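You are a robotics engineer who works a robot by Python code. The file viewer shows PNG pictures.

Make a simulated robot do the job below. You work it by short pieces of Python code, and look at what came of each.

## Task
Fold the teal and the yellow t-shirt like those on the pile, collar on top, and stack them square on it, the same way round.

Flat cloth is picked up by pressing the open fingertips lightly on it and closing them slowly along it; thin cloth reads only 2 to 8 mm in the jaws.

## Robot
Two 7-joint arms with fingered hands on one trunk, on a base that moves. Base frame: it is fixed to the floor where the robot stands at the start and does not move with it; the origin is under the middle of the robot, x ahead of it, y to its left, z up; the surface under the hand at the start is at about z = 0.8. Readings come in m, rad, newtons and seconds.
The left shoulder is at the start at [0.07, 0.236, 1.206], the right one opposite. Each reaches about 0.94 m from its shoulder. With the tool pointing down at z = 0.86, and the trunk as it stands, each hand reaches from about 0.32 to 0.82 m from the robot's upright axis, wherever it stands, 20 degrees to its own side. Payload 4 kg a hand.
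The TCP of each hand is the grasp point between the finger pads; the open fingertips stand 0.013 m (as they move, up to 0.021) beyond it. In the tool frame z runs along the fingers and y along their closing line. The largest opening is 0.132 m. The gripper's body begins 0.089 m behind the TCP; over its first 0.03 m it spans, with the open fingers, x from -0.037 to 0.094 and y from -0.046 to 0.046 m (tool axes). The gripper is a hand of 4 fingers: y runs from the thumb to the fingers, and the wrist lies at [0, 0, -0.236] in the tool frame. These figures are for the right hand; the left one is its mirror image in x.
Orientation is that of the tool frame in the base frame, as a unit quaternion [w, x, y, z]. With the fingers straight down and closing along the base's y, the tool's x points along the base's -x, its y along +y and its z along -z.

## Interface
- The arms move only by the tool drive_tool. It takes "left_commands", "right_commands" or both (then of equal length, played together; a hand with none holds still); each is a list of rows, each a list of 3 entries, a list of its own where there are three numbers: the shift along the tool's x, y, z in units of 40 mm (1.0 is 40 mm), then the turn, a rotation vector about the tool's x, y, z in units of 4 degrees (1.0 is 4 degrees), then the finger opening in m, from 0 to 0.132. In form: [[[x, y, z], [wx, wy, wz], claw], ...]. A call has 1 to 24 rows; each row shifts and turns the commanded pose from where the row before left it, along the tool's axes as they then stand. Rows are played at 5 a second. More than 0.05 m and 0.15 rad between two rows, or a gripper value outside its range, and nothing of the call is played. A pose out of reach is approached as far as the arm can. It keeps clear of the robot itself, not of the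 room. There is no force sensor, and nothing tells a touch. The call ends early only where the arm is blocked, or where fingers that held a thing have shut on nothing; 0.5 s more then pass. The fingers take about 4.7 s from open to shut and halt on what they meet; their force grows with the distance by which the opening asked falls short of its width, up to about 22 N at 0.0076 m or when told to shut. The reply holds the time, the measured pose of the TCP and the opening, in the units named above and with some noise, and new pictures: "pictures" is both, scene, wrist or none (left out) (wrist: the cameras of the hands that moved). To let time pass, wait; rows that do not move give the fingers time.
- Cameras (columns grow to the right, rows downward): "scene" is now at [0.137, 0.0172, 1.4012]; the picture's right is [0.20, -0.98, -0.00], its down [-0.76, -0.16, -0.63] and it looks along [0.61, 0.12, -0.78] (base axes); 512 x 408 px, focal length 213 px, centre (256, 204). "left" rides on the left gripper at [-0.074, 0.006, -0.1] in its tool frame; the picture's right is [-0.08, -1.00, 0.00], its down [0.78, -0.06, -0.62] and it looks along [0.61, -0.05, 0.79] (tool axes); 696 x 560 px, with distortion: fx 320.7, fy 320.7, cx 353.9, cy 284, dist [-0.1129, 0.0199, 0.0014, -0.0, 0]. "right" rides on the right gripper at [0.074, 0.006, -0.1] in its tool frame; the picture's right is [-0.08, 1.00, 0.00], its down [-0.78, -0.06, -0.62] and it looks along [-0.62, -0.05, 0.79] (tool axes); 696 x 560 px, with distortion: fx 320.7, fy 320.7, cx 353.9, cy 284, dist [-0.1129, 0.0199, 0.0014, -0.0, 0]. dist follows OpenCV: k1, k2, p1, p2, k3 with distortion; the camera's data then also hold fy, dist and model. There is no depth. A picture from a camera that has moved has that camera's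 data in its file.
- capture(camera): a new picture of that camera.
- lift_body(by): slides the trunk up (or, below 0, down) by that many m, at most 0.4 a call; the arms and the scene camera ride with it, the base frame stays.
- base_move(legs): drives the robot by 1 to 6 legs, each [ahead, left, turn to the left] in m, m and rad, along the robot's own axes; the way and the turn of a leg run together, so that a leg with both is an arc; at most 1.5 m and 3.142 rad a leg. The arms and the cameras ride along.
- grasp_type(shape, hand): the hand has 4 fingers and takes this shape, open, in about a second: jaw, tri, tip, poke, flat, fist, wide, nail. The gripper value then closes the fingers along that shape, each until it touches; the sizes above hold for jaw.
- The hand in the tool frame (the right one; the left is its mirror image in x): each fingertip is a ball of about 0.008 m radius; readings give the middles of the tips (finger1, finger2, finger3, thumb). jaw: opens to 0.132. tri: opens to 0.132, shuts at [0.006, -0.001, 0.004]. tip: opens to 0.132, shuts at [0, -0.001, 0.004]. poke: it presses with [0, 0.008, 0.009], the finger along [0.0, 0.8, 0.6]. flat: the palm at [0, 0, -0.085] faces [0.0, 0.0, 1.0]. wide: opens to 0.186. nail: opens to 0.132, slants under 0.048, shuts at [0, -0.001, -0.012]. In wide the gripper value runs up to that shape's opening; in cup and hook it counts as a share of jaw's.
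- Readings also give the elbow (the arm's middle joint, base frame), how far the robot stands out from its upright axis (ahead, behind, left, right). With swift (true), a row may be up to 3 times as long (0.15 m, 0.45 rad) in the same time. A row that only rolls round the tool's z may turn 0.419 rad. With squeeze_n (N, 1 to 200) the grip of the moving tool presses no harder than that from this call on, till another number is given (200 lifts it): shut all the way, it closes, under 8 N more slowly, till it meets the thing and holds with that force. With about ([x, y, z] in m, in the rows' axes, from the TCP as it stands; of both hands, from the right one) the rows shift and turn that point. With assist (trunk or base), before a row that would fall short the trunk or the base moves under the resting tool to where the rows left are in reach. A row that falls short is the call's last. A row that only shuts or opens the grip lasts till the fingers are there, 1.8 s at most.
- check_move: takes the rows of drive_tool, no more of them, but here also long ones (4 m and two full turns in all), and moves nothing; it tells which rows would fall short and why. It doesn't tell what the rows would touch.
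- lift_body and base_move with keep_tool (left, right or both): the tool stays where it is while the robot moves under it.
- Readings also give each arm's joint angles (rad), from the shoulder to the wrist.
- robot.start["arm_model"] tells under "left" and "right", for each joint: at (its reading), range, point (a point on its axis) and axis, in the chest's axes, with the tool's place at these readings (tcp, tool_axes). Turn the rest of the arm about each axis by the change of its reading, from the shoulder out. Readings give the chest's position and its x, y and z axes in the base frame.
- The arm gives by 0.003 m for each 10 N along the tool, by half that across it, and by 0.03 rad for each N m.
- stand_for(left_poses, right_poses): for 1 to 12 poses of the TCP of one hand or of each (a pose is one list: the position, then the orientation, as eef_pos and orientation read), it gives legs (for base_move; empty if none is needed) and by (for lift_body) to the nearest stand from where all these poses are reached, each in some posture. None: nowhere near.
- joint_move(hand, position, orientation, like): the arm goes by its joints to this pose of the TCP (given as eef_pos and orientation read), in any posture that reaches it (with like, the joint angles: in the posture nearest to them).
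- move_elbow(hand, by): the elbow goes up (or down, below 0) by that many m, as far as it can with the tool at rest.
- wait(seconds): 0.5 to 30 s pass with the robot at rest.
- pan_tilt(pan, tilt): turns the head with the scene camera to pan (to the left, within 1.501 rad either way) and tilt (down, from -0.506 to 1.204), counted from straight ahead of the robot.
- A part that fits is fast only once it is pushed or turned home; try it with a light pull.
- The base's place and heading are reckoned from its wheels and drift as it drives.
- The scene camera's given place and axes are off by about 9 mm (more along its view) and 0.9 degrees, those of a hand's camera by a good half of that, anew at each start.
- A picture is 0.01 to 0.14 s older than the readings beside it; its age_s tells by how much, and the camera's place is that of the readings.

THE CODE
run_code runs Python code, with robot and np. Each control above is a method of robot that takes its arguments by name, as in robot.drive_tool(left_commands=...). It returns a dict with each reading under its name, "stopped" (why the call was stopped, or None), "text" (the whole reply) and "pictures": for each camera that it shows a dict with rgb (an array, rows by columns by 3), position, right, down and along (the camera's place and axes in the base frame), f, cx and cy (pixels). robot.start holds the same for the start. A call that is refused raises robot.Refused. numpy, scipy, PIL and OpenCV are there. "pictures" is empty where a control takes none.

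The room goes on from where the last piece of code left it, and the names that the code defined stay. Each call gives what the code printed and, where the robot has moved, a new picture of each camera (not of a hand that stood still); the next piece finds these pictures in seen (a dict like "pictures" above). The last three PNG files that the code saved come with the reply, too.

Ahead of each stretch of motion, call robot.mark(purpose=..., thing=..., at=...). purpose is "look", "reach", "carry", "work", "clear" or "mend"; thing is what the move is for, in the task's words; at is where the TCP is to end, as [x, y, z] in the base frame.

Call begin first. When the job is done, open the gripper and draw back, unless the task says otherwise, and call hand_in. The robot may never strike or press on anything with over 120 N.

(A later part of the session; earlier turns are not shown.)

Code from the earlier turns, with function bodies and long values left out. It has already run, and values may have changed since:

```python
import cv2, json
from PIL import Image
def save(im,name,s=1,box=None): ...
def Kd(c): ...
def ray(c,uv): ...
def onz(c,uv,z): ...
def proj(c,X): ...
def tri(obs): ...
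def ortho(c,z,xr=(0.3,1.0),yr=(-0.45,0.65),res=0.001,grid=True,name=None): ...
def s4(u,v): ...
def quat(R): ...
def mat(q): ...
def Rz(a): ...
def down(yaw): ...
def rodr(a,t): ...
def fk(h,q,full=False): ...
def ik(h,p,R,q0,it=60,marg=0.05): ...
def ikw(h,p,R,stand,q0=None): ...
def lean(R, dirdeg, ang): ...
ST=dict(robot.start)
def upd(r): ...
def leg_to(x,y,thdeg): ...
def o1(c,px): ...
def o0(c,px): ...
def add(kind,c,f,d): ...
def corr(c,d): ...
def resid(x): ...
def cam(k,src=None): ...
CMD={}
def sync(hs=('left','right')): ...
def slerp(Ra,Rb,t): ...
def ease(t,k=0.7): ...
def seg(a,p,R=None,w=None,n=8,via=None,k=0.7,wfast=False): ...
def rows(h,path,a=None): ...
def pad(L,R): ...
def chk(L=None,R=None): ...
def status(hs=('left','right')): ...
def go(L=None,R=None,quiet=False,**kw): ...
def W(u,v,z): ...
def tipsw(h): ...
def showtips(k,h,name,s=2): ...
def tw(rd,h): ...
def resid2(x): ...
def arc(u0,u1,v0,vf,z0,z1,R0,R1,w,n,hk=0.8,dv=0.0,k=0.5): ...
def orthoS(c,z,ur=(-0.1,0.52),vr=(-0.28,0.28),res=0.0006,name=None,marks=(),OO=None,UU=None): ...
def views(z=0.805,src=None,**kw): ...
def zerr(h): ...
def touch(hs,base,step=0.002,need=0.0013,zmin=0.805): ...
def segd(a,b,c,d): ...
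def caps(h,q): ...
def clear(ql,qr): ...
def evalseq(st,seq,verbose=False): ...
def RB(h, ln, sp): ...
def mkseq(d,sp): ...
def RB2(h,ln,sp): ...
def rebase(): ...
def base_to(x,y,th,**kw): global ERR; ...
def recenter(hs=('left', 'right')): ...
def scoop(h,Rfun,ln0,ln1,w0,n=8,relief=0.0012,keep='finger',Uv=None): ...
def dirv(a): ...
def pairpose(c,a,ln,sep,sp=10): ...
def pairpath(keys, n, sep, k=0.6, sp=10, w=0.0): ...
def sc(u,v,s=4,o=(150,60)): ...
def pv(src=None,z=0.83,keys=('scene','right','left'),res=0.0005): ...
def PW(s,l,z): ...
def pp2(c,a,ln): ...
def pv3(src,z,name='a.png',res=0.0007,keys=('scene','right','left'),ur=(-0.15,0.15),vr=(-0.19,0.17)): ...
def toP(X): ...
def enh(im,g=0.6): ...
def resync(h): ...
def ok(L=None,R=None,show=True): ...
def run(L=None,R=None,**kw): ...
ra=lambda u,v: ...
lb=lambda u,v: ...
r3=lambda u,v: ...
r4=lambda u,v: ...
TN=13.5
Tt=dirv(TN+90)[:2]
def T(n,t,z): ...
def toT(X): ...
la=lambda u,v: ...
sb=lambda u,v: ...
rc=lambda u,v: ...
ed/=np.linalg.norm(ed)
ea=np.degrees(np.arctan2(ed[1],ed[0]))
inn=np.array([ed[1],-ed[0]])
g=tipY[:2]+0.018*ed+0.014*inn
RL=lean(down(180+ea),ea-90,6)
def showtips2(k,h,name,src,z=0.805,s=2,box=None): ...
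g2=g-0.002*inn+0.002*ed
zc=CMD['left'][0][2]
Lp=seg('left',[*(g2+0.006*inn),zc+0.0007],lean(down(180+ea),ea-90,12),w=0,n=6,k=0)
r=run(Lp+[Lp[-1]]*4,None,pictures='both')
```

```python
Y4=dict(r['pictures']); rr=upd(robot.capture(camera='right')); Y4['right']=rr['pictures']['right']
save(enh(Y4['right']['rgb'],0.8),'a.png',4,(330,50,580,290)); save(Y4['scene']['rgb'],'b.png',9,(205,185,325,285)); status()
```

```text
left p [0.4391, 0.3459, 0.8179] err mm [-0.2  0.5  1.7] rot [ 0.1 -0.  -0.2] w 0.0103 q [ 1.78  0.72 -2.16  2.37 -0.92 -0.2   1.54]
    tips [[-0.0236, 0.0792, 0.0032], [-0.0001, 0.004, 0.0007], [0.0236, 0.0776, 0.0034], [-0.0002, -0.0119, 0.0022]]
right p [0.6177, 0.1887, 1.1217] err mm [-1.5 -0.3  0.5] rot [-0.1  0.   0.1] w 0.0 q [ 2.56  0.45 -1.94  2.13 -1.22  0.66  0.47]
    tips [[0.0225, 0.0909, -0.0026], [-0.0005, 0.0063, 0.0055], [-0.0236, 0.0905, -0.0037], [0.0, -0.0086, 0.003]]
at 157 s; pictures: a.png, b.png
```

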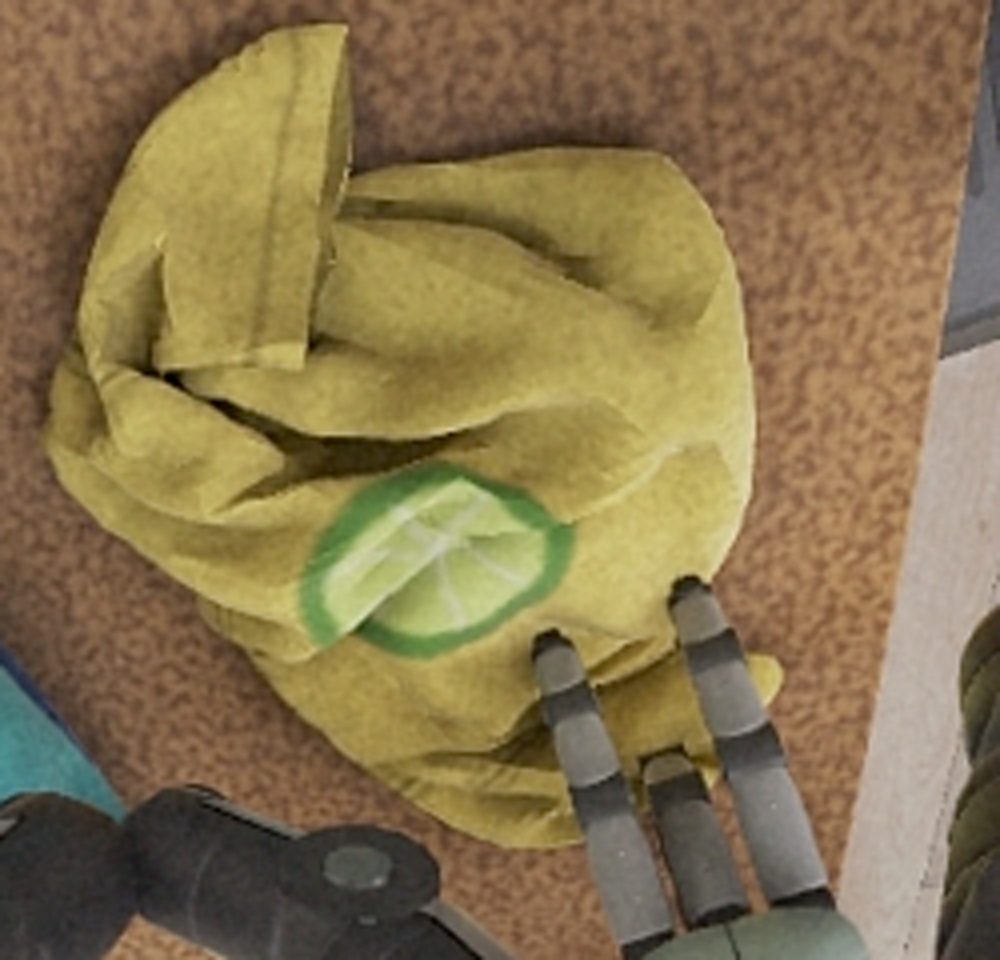

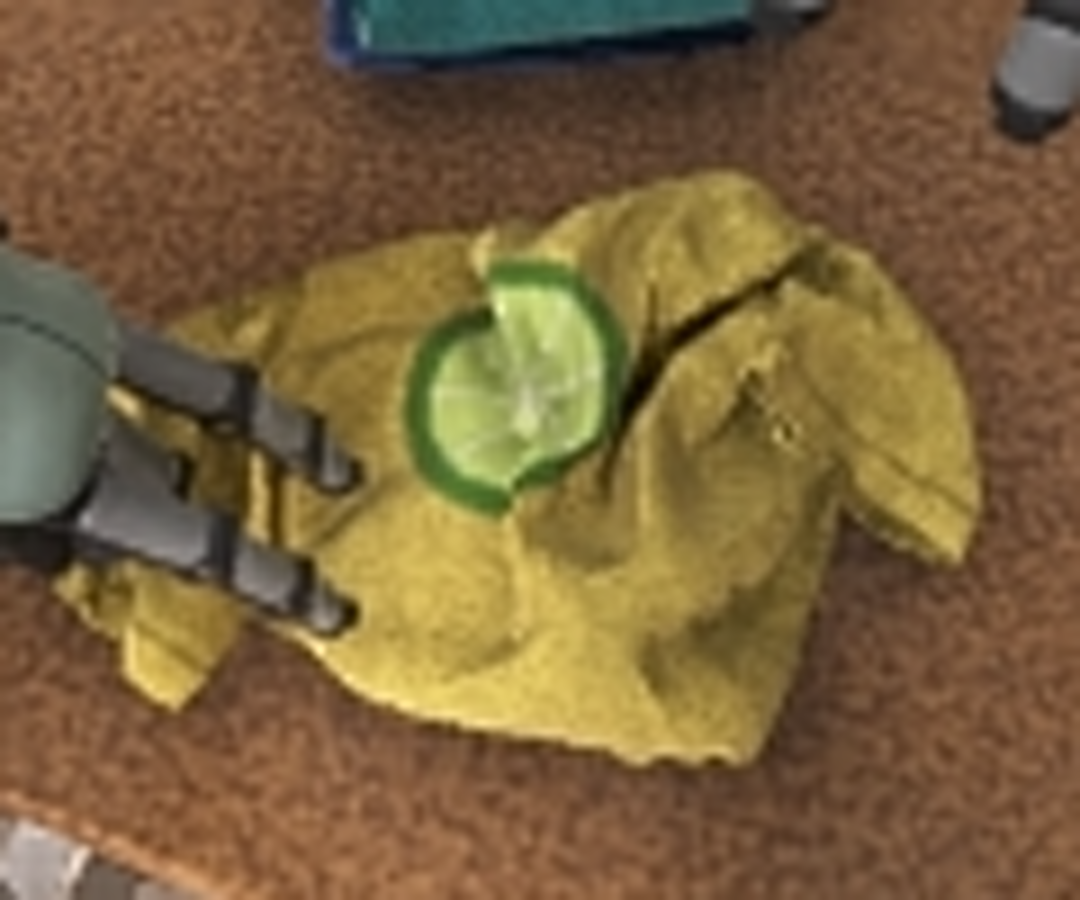

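```python
cs_,cr_=cam('scene',Y4),cam('right',Y4); ra=lambda u,v: sc(u,v,4,(330,50)); sb=lambda u,v: sc(u,v,9,(205,185))
print(tri([(cr_,ra(346,24)),(cs_,sb(960,565))]))
tipR=onz(cr_,ra(346,24),0.807); e1=onz(cr_,ra(272,30),0.807); e2=onz(cr_,ra(170,100),0.81); cu=onz(cr_,ra(325,170),0.815); print(tipR,e1,e2,cu)
edR=(e2-tipR)[:2]; edR/=np.linalg.norm(edR); eaR=np.degrees(np.arctan2(edR[1],edR[0])); innR=np.array([-edR[1],edR[0]]); print(eaR,innR)
gR=tipR[:2]+0.026*edR+0.012*innR
RR=lean(down(eaR),eaR+90,5)
resync('right')
robot.mark(purpose='mend',thing='yellow t-shirt, take the first sleeve again',at=[*gR,0.816])
Rp=seg('right',[*gR,0.86],RR,w=0.034,n=12,via=[[gR[0]+0.01,gR[1],1.0]],k=0.4,wfast=True)
r=run(None,Rp,pictures='both')
showtips2('right','right','a.png',r['pictures'],s=3,box=(170,80,570,400))
```

```text
(array([0.595, 0.122, 0.814]), [array([-0.1,  0.3]), array([0.1, 0.1])])
[0.595 0.122 0.807] [0.615 0.125 0.807] [0.641 0.145 0.81 ] [0.595 0.159 0.815]
26.735935579466425 [-0.45   0.893]
right p [0.6127, 0.1432, 0.8592] err mm [ 0.3 -0.8 -0.8] rot [ 0.1 -0.   0.2] w 0.0353 q [ 1.97  0.6  -2.18  2.27 -0.99  0.01  1.63]
    tips [[0.0239, 0.1026, -0.0115], [0.0009, 0.0256, 0.0052], [-0.0229, 0.103, -0.0117], [0.0009, -0.0275, 0.0026]]
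at 160 s; pictures: scene, right, a.png
```

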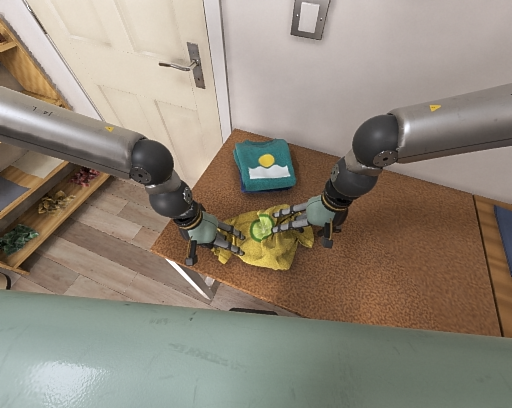

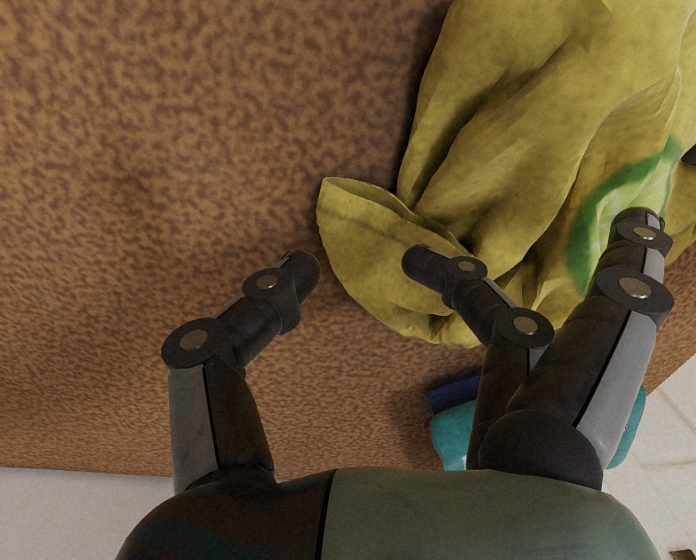

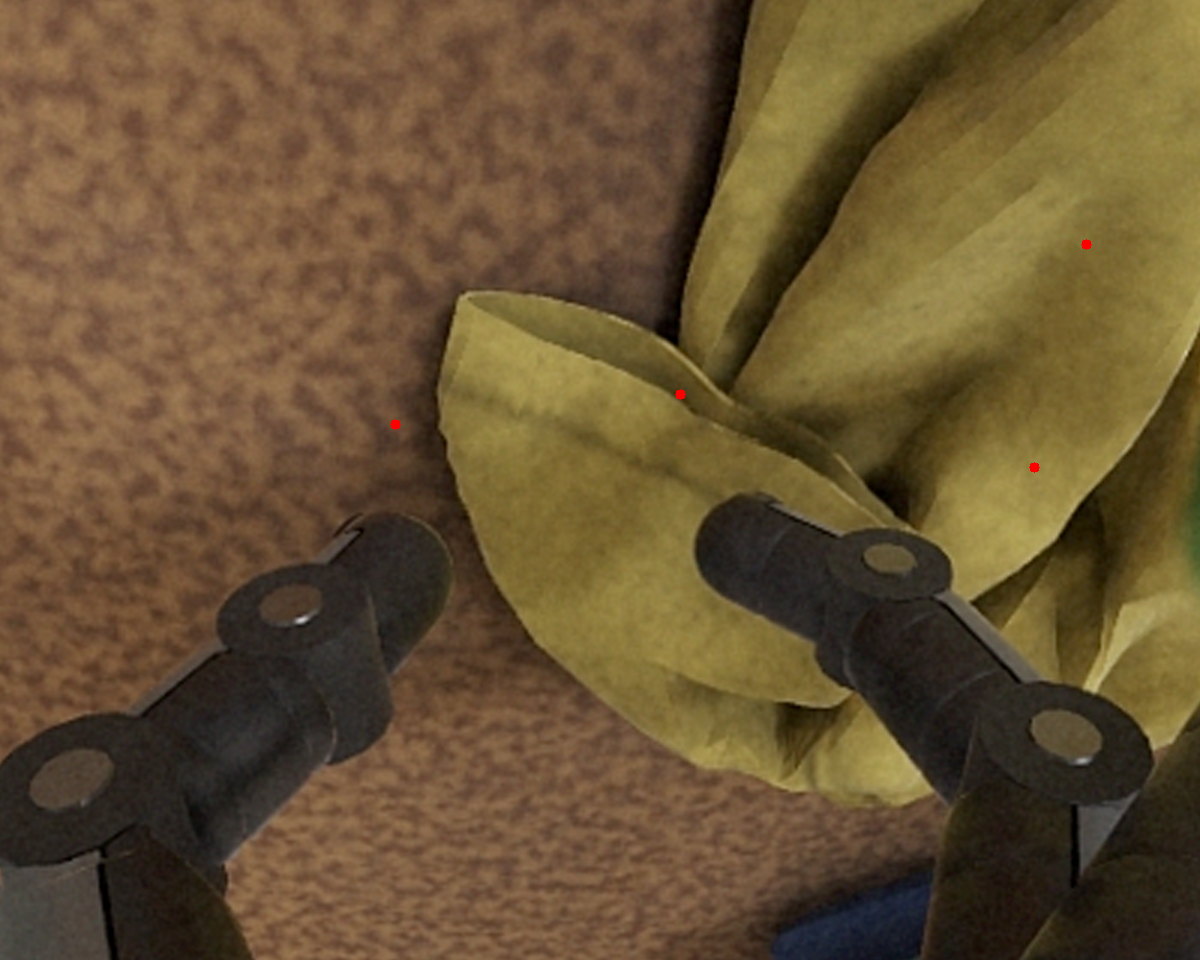

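```python
Y5=r['pictures']; c5=cam('right',Y5); r5=lambda u,v: sc(u,v,3,(170,80))
print('tip',tri([(cr_,ra(346,24)),(c5,r5(463,294))]),'junction',tri([(cr_,ra(349,176)),(c5,r5(682,345))]))
for nm,uv in [('edge1',(440,410)),('edge2',(480,560)),('edge3',(540,640)),('body1',(745,20)),('body2',(690,270)),('body3',(682,340))]: print(nm,onz(c5,r5(*uv),0.809))
print(tw(ST,'right'))
Image.fromarray(np.hstack([enh(ortho(c,0.809,xr=(0.54,0.70),yr=(0.08,0.24),res=0.0003),0.8) for c in (cr_,c5)])).save('a.png')
```

```text
tip (array([0.595, 0.121, 0.811]), [array([-0. , -0.1]), array([0.2, 0. ])]) junction (array([0.588, 0.159, 0.814]), [array([-0.3, -0.6]), array([ 1.3, -0.2])])
edge1 [0.617 0.125 0.809]
edge2 [0.645 0.143 0.809]
edge3 [0.66  0.162 0.809]
body1 [0.54  0.146 0.809]
body2 [0.578 0.156 0.809]
body3 [0.589 0.16  0.809]
[[0.545 0.223 0.88 ]
 [0.6   0.166 0.856]
 [0.587 0.244 0.88 ]
 [0.624 0.119 0.854]]
at 160 s; pictures: a.png
```

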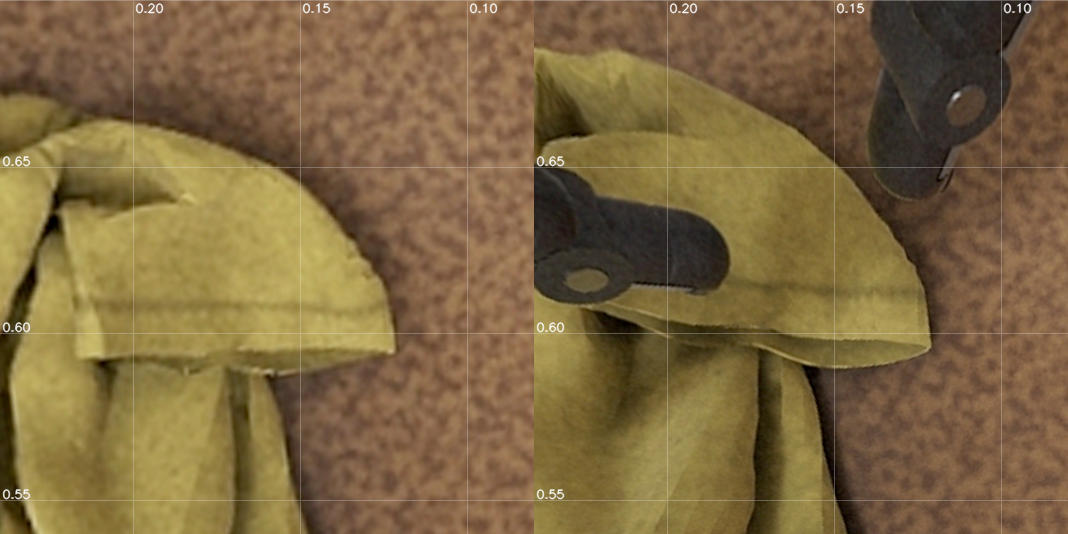

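```python
recenter(['right'])
gR=np.array([0.6205,0.1425]); innR=dirv(109)[:2]
r=run(None,seg('right',[*gR,0.8165],lean(down(19),109,3),w=0.029,n=6,via=[[*gR,0.85]],wfast=True))
touch(['right'],{'right':0},step=0.0015,need=0.0018)
zc=CMD['right'][0][2]
Rp=seg('right',[*(gR+0.004*innR),zc+0.0008],lean(down(19),109,8),w=0,n=7,k=0)
r=run(None,Rp+[Rp[-1]]*4,pictures='both')
```

```text
right p [0.6215, 0.1442, 0.8167] err mm [1.  1.7 0.2] rot [-0.1 -0.2 -0. ] w 0.0293 q [ 1.82  0.57 -2.16  2.19 -1.03 -0.09  1.72]
    tips [[0.0226, 0.1007, -0.01], [0.0001, 0.0228, 0.0053], [-0.0234, 0.1016, -0.0125], [0.0003, -0.0239, 0.0039]]
{'right': (np.float64(0.815), np.float64(0.2))}
{'right': (np.float64(0.8135), np.float64(1.4))}
{'right': (np.float64(0.812), np.float64(2.6))}
right p [0.6204, 0.1475, 0.8142] err mm [1.2 1.2 1.4] rot [-0.3 -0.1  0. ] w 0.0133 q [ 1.8   0.65 -2.16  2.21 -0.96 -0.12  1.66]
    tips [[0.0226, 0.085, 0.001], [0.0, 0.0055, 0.0011], [-0.0237, 0.0782, 0.0041], [0.0001, -0.0128, 0.0014]]
at 167 s; pictures: scene, right
```

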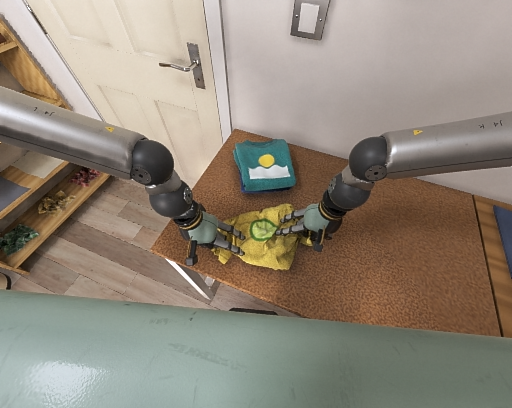

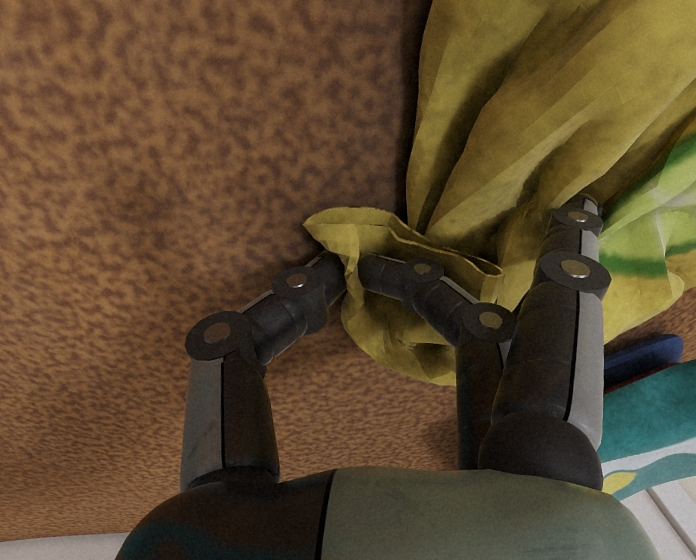

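```python
robot.mark(purpose='work',thing='yellow t-shirt, lift by both sleeves to spread it',at=T(0.64,-0.18,1.25).tolist())
HL=lean(down(TN+100),TN,20); HR=lean(down(TN+80),TN,20)
pl,pr=CMD['left'][0],CMD['right'][0]
Lp=seg('left',T(0.59,0.235,1.13),HL,n=18,via=[pl+[0.01,0,0.16]],k=0.5)
Rp=seg('right',T(0.65,-0.165,1.13),HR,n=18,via=[pr+[0,-0.02,0.16]],k=0.5)
r=run(Lp,Rp,pictures='both')
```

```text
['right hand would fall short: row 12, 13, 14, 15, 16, 17, 18 (row 12: joint 4, 5 at its end (1 is at the shoulder); short by 0.025 m and 0.087 rad; the last pose is in reach with the trunk moved by -0.05 m; with assist the robot looks for a place from which the rows are in reach)']
Traceback (most recent call last):
  File "code82", line 7, in <module>
    r=run(Lp,Rp,pictures='both')
  File "code60", line 15, in run
    if not ok(L,R): raise RuntimeError('not in reach; nothing moved')
                    ^^^^^^^^^^^^^^^^^^^^^^^^^^^^^^^^^^^^^^^^^^^^^^^^^
RuntimeError: not in reach; nothing moved
at 167 s; pictures: scene
```

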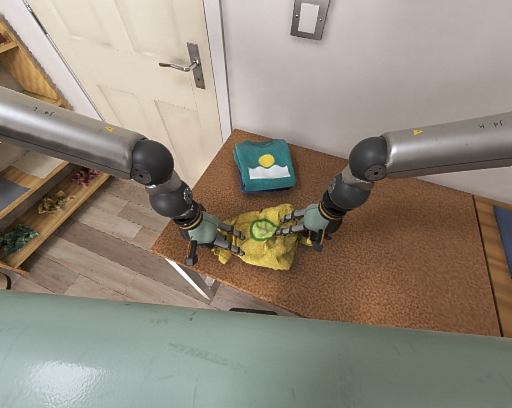

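```python
HL=lean(down(30+98),30,15); HR=lean(down(30+82),30,15)
Lp=seg('left',[0.56,0.36,1.13],HL,n=18,via=[pl+[0.01,0,0.16]],k=0.5)
Rp=seg('right',[0.76,0.005,1.13],HR,n=18,via=[pr+[0.02,-0.02,0.16]],k=0.5)
r=run(Lp,Rp,pictures='both')
```

```text
left p [0.5589, 0.3595, 1.1302] err mm [-1.1 -0.5  0.2] rot [0.2 0.2 0.1] w 0.0095 q [ 2.5   0.43 -1.88  2.09 -1.25  0.51  0.22]
    tips [[-0.0236, 0.0792, 0.0032], [-0.0004, 0.0034, 0.0023], [0.0236, 0.0776, 0.0034], [-0.0002, -0.0119, 0.0022]]
right p [0.7608, 0.0052, 1.1302] err mm [0.8 0.2 0.2] rot [ 0.1 -0.3 -0.1] w 0.0125 q [ 2.78  1.03 -2.26  2.18 -1.46  0.45 -0.42]
    tips [[0.0231, 0.0872, 0.0004], [0.0, 0.0055, 0.0011], [-0.0237, 0.0782, 0.0041], [0.0001, -0.0128, 0.0014]]
at 172 s; pictures: scene, right, left
```

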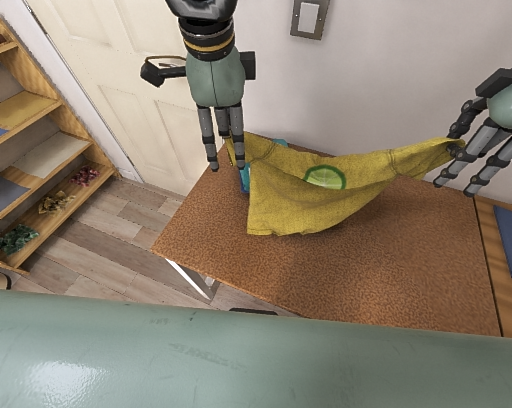

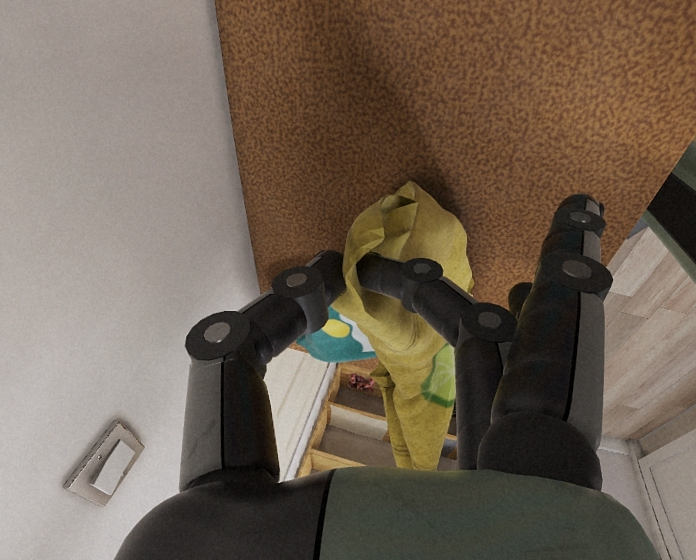

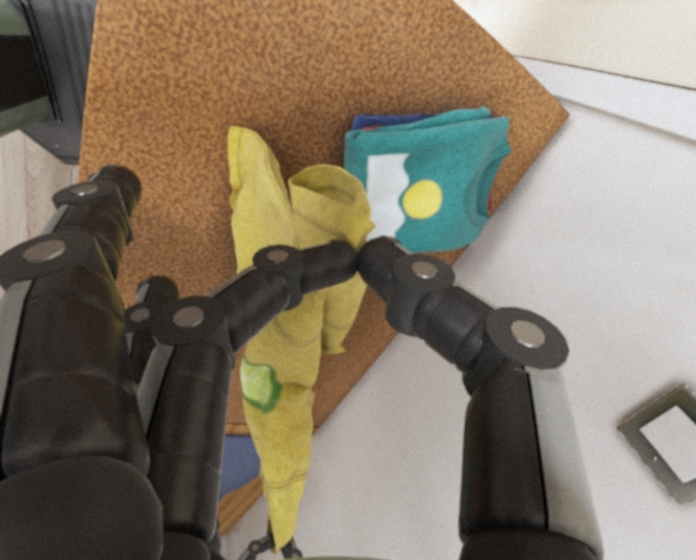

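```python
def lift(by,**kw):
    global ERR
    ERR={h:np.array(ST[h+'_eef_pos'])-CMD[h][0] for h in CMD}
    r=upd(robot.lift_body(by=by,**kw)); rebase(); print(ST['chest position']); return r
r=lift(0.14); status()
```

```text
[0.2086, 0.0627, 1.3455]
left p [0.5598, 0.3593, 1.2697] err mm [-1.1 -0.5  0.2] rot [0. 0. 0.] w 0.0095 q [ 2.5   0.43 -1.88  2.09 -1.25  0.51  0.22]
    tips [[-0.0236, 0.0792, 0.0032], [-0.0004, 0.0034, 0.0023], [0.0236, 0.0776, 0.0034], [-0.0002, -0.0119, 0.0022]]
right p [0.7614, 0.0063, 1.2697] err mm [0.8 0.2 0.2] rot [0. 0. 0.] w 0.0125 q [ 2.78  1.03 -2.26  2.17 -1.46  0.45 -0.42]
    tips [[0.0231, 0.0872, 0.0004], [0.0, 0.0055, 0.0011], [-0.0237, 0.0782, 0.0041], [0.0001, -0.0128, 0.0014]]
at 174 s; pictures: scene, right, left
```

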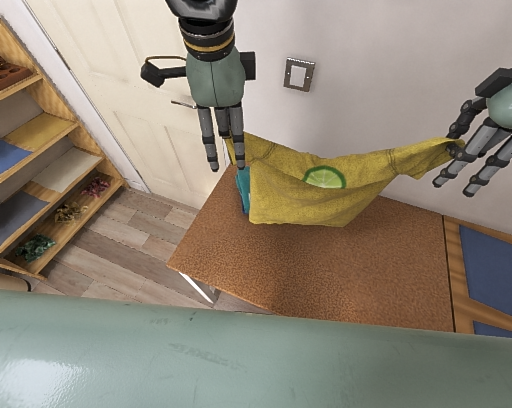

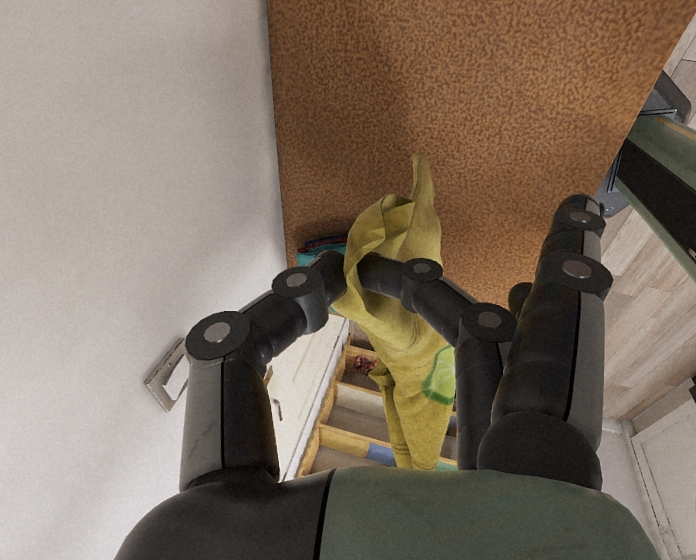

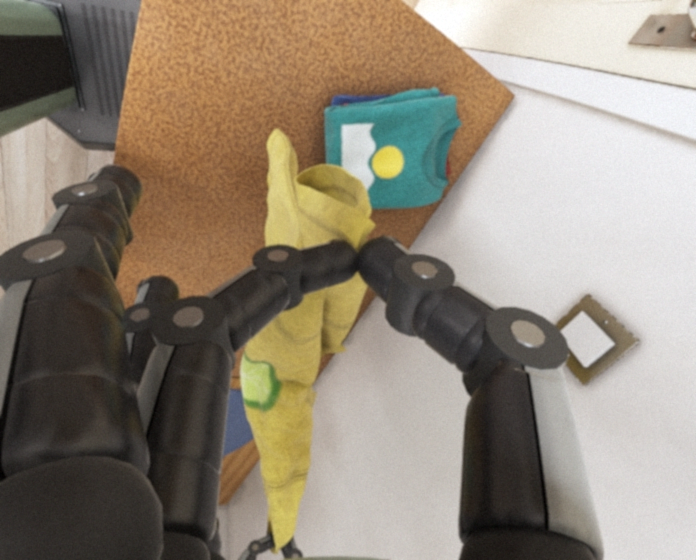

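```python
Y6=dict(seen); cs_,cr_,cl_=cam('scene',Y6),cam('right',Y6),cam('left',Y6)
a,e=tri([(cs_,(250.5,222)),(cl_,(277,128))]); b,e2=tri([(cs_,(343,226)),(cr_,(418,153))]); print(a,e,b,e2,np.linalg.norm(a-b))
print(toT(np.array([0.44,-0.39,0.8])),toT(np.array([0.535,-0.365,0.8])),toT(np.array([0.325,0.505,0.8])),toT(np.array([0.748,0.261,0.8])),toT(np.array([0.888,0.391,0.8])))
def hold(n,z,sep,c=-0.125,ln=30,dy=8):
    return ((T(n,c+sep/2,z),lean(down(TN+90+dy),TN,ln)),(T(n,c-sep/2,z),lean(down(TN+90-dy),TN,ln)))
sq=[hold(0.60,1.27,0.45,ln=20),hold(0.68,1.23,0.45),hold(0.55,1.05,0.45),hold(0.42,0.86,0.45),hold(0.385,0.69,0.45),hold(0.37,0.86,0.45),hold(0.50,0.92,0.45,ln=15),hold(0.49,0.83,0.45,ln=10)]
for n0 in (0.0,0.06,0.10):
    for zc_ in (1.345,1.25):
        st=(*T(n0,-0.125,0)[:2],TN,zc_); print(n0,zc_,[x[:2] for x in evalseq(st,sq)])
save(Y6['scene']['rgb'],'a.png',4,(210,110,490,250))
```

```text
[0.582 0.323 0.906] [array([ 0., -0.]), array([-0. , -0.1])] [0.743 0.07  0.911] [array([-0.1, -0.2]), array([ 0.3, -0.3])] 0.3001988823802291
[ 0.337 -0.482  0.8  ] [ 0.435 -0.48   0.8  ] [0.434 0.415 0.8  ] [0.788 0.079 0.8  ] [0.955 0.173 0.8  ]
0.0 1.345 [(0, 0), (0, 0), (0, 0), (0, 0), (0, 0), (0, 0), (0, 0), (0, 0)]
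0.0 1.25 [(0, 0), (0, 0), (0, 0), (0, 0), (0, 0), (24, 24), (0, 0), (0, 0)]
0.06 1.345 [(0, 0), (0, 0), (0, 0), (0, 0), (0, 0), (0, 0), (0, 0), (0, 0)]
0.06 1.25 [(0, 0), (0, 0), (0, 0), (31, 31), (0, 0), (64, 64), (57, 57), (58, 58)]
0.1 1.345 [(0, 0), (0, 0), (6, 6), (0, 0), (0, 0), (0, 0), (35, 34), (64, 63)]
0.1 1.25 [(0, 0), (0, 0), (18, 18), (57, 57), (21, 21), (82, 82), (0, 0), (0, 0)]
at 174 s; pictures: a.png
```

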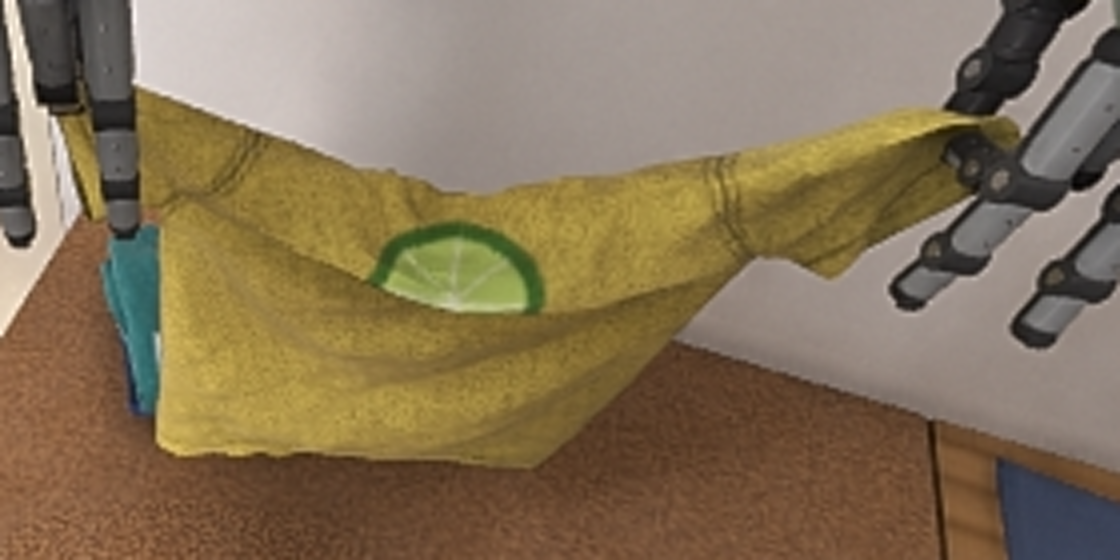

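```python
robot.mark(purpose='carry',thing='yellow t-shirt, lay it flat, face down',at=T(0.68,-0.35,1.2).tolist())
r=base_to(*T(0.04,-0.125,0)[:2],TN)
(pl_,Rl_),(pr_,Rr_)=hold(0.70,1.25,0.445)
Lp=seg('left',pl_,Rl_,n=12,k=0.9); Rp=seg('right',pr_,Rr_,n=12,k=0.9)
r=run(Lp,Rp,pictures='both')
save(r['pictures']['scene']['rgb'],'a.png',4,(150,60,430,260))
```

```text
[0.0697, -0.1129, 0.247] [0.0695, -0.1149, 1.3457]
left p [0.6586, 0.2595, 1.2492] err mm [ 0.7  1.3 -0.8] rot [-0.1  0.2  0.1] w 0.0095 q [ 2.37  0.6  -2.19  1.73 -1.08  0.15 -0.34]
    tips [[-0.0236, 0.0792, 0.0032], [-0.0004, 0.0034, 0.0023], [0.0236, 0.0776, 0.0034], [-0.0002, -0.0119, 0.0022]]
right p [0.7637, -0.173, 1.25] err mm [1.9 1.5 0. ] rot [-0.1 -0.1 -0.2] w 0.0125 q [ 2.39  0.61 -2.21  1.75 -1.07  0.15 -0.32]
    tips [[0.0231, 0.0872, 0.0004], [0.0, 0.0055, 0.0011], [-0.0237, 0.0782, 0.0041], [0.0001, -0.0128, 0.0014]]
at 181 s; pictures: scene, right, left, a.png
```

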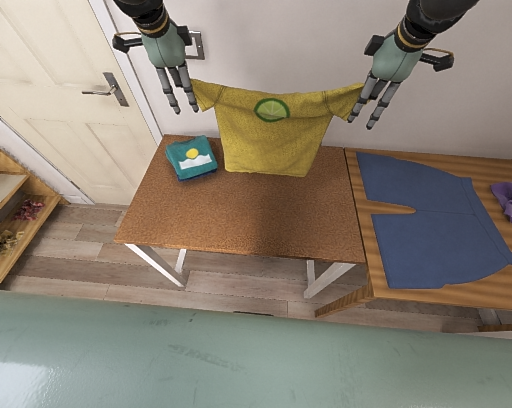

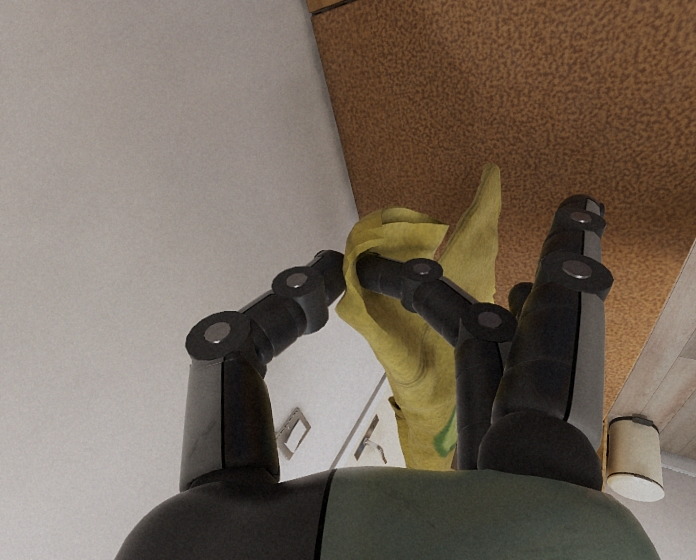

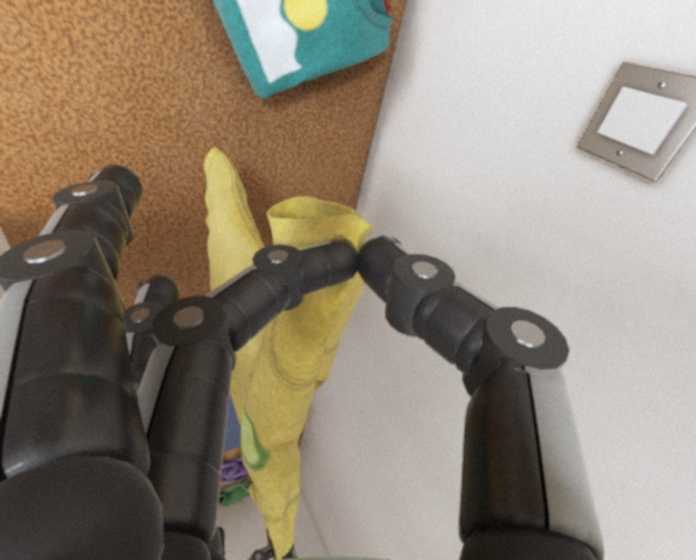

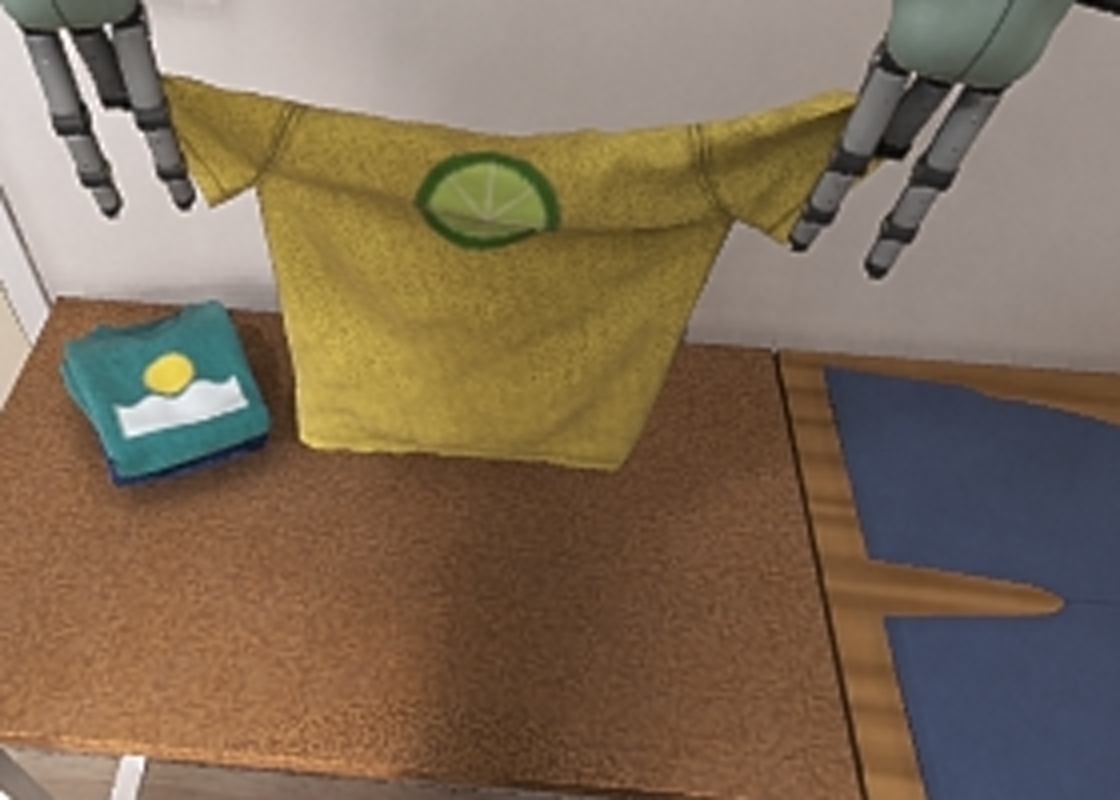

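```python
PP=r['pictures']; cs_,cr_,cl_=cam('scene',PP),cam('right',PP),cam('left',PP)
s5=lambda u,v: sc(u,v,4,(150,60))
a,e=tri([(cs_,s5(302,445)),(cl_,(215,148))]); b,e2=tri([(cs_,s5(619,468)),(cr_,(494,165))]); print(toT(a),e,toT(b),e2,np.linalg.norm(a-b))
def tv(c,z,name=None,nr=(0.30,1.04),tr=(-0.55,0.35),res=0.0009):
    # columns: -t (to the right), rows: n (up)
    return orthoS(c,z,ur=(-tr[1],-tr[0]),vr=nr,res=res,OO=np.zeros(2),UU=-Tt,name=name)
tv(cs_,0.8,'a.png');
```

```text
[0.713 0.032 0.905] [array([ 1.1, -0.9]), array([-3.1, -3.8])] [ 0.708 -0.266  0.91 ] [array([-0. , -0.1]), array([ 0.2, -0.2])] 0.2981529663355792
at 181 s; pictures: a.png
```

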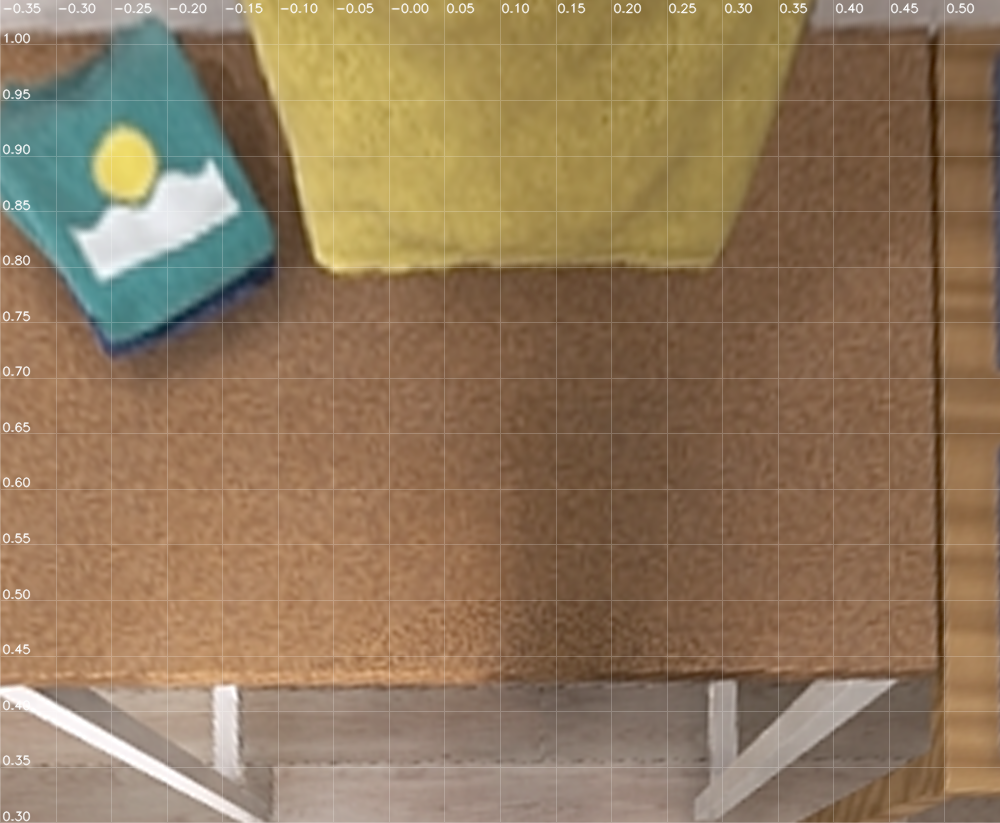

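```python
def holdpath(keys,n,k=0.5,c=-0.122,w=0.0):
    # Bezier rows [n,z,sep,ln]
    Lp,Rp=[],[]
    for i in range(1,n+1):
        t=ease(i/n,k); pts=[np.array(q,float) for q in keys]
        while len(pts)>1: pts=[(1-t)*x+t*y for x,y in zip(pts[:-1],pts[1:])]
        q=pts[0]; a,b=hold(q[0],q[1],q[2],c=c,ln=q[3]); Lp.append(a+(w,)); Rp.append(b+(w,))
    return Lp,Rp
L1_,R1_=holdpath([[0.70,1.25,0.445,30],[0.745,1.20,0.45,30],[0.735,1.165,0.455,30]],5,k=0.5)
L2_,R2_=holdpath([[0.735,1.165,0.455,30],[0.66,1.125,0.458,30],[0.50,0.93,0.458,30],[0.40,0.865,0.458,30]],18,k=0.4)
r=run(L1_+L2_,R1_+R2_,pictures='both')
save(r['pictures']['scene']['rgb'],'a.png',4,(150,130,420,320))
```

```text
left p [0.3647, 0.1981, 0.8643] err mm [ 0.7  0.7 -0.7] rot [-0.5  0.1  0. ] w 0.0091 q [ 1.18  1.11 -2.18  2.37 -0.22 -1.14 -0.97]
    tips [[-0.0236, 0.0792, 0.0032], [-0.0004, 0.0034, 0.0023], [0.0236, 0.0776, 0.0034], [-0.0002, -0.0119, 0.0022]]
right p [0.4737, -0.2465, 0.8657] err mm [2.8 1.4 0.7] rot [-0.3 -0.1  0.1] w 0.0125 q [ 1.2   1.08 -2.2   2.37 -0.27 -1.17 -0.9 ]
    tips [[0.0231, 0.0872, 0.0004], [0.0, 0.0055, 0.0011], [-0.0237, 0.0782, 0.0041], [0.0001, -0.0128, 0.0014]]
at 187 s; pictures: scene, right, left, a.png
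```

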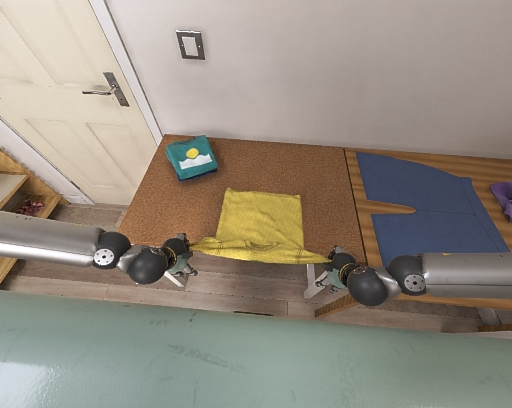

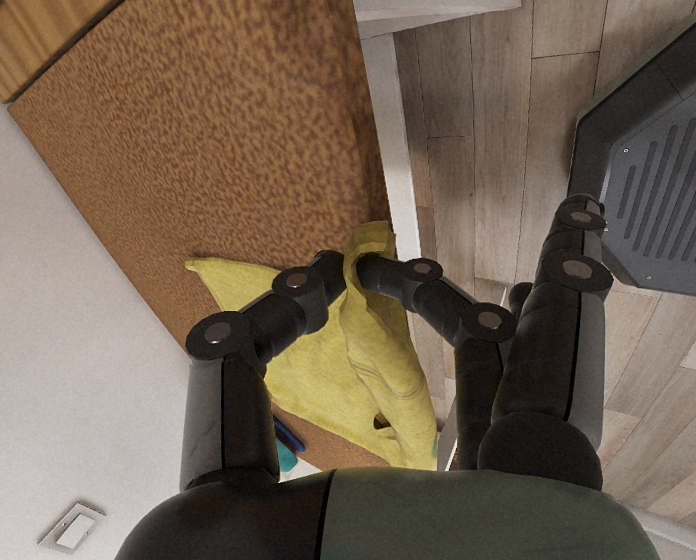

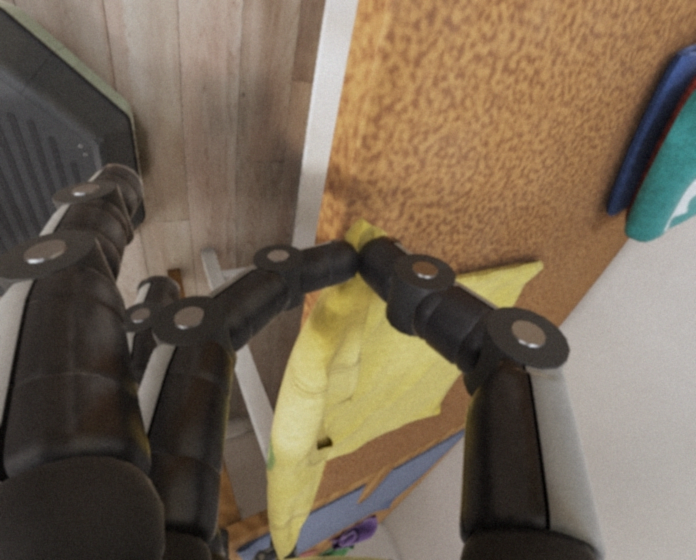

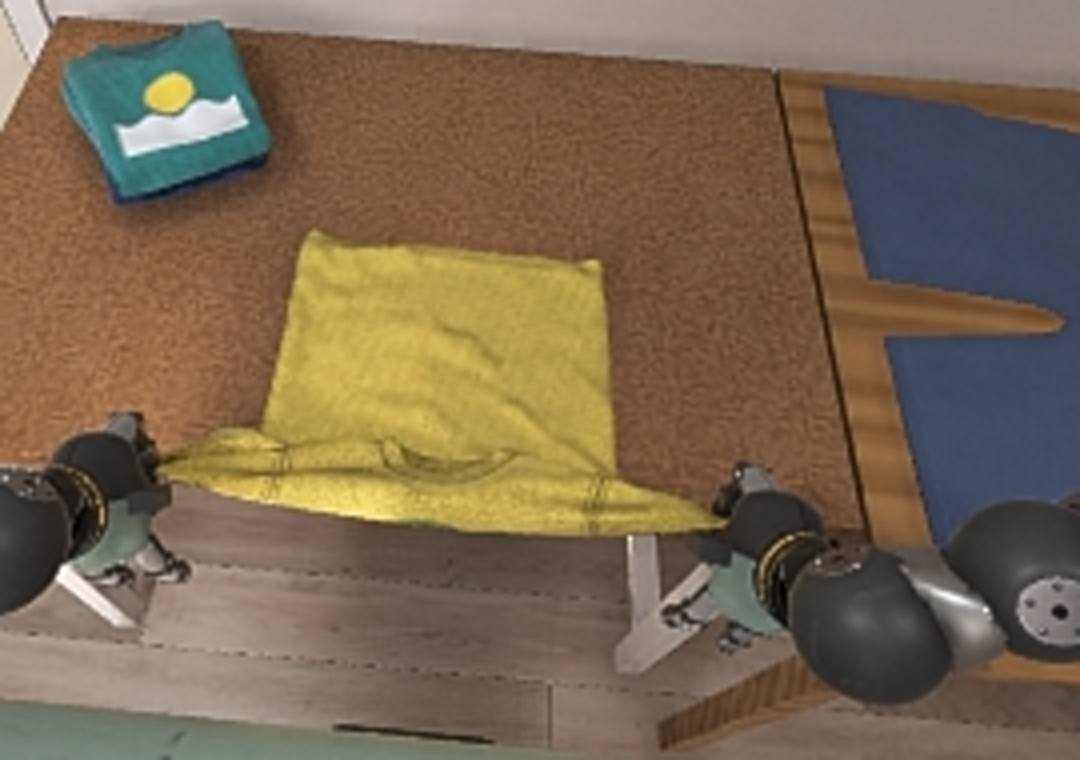

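```python
robot.mark(purpose='work',thing='yellow t-shirt, let the collar drop open over the table edge',at=T(0.385,-0.35,0.69).tolist())
L3_,R3_=holdpath([[0.40,0.865,0.458,30],[0.365,0.82,0.458,32],[0.38,0.69,0.455,45]],9,k=0.6)
r=run(L3_,R3_,pictures='both')
save(r['pictures']['scene']['rgb'],'a.png',4,(150,150,420,320))
```

```text
left p [0.3451, 0.1913, 0.69] err mm [0.2 0.  0. ] rot [-0.1  0.2  0.1] w 0.0091 q [ 0.47  0.75 -2.13  1.66  1.08 -0.81 -1.87]
    tips [[-0.0236, 0.0792, 0.0032], [-0.0004, 0.0034, 0.0023], [0.0236, 0.0776, 0.0034], [-0.0002, -0.0119, 0.0022]]
right p [0.4526, -0.2503, 0.6914] err mm [1.5 0.8 1.4] rot [-0.3  0.1 -0.2] w 0.0122 q [ 0.45  0.74 -2.11  1.66  1.11 -0.83 -1.9 ]
    tips [[0.0231, 0.0872, 0.0004], [0.0, 0.0055, 0.0011], [-0.0237, 0.0782, 0.0041], [0.0001, -0.0128, 0.0014]]
at 190 s; pictures: scene, right, left, a.png
```

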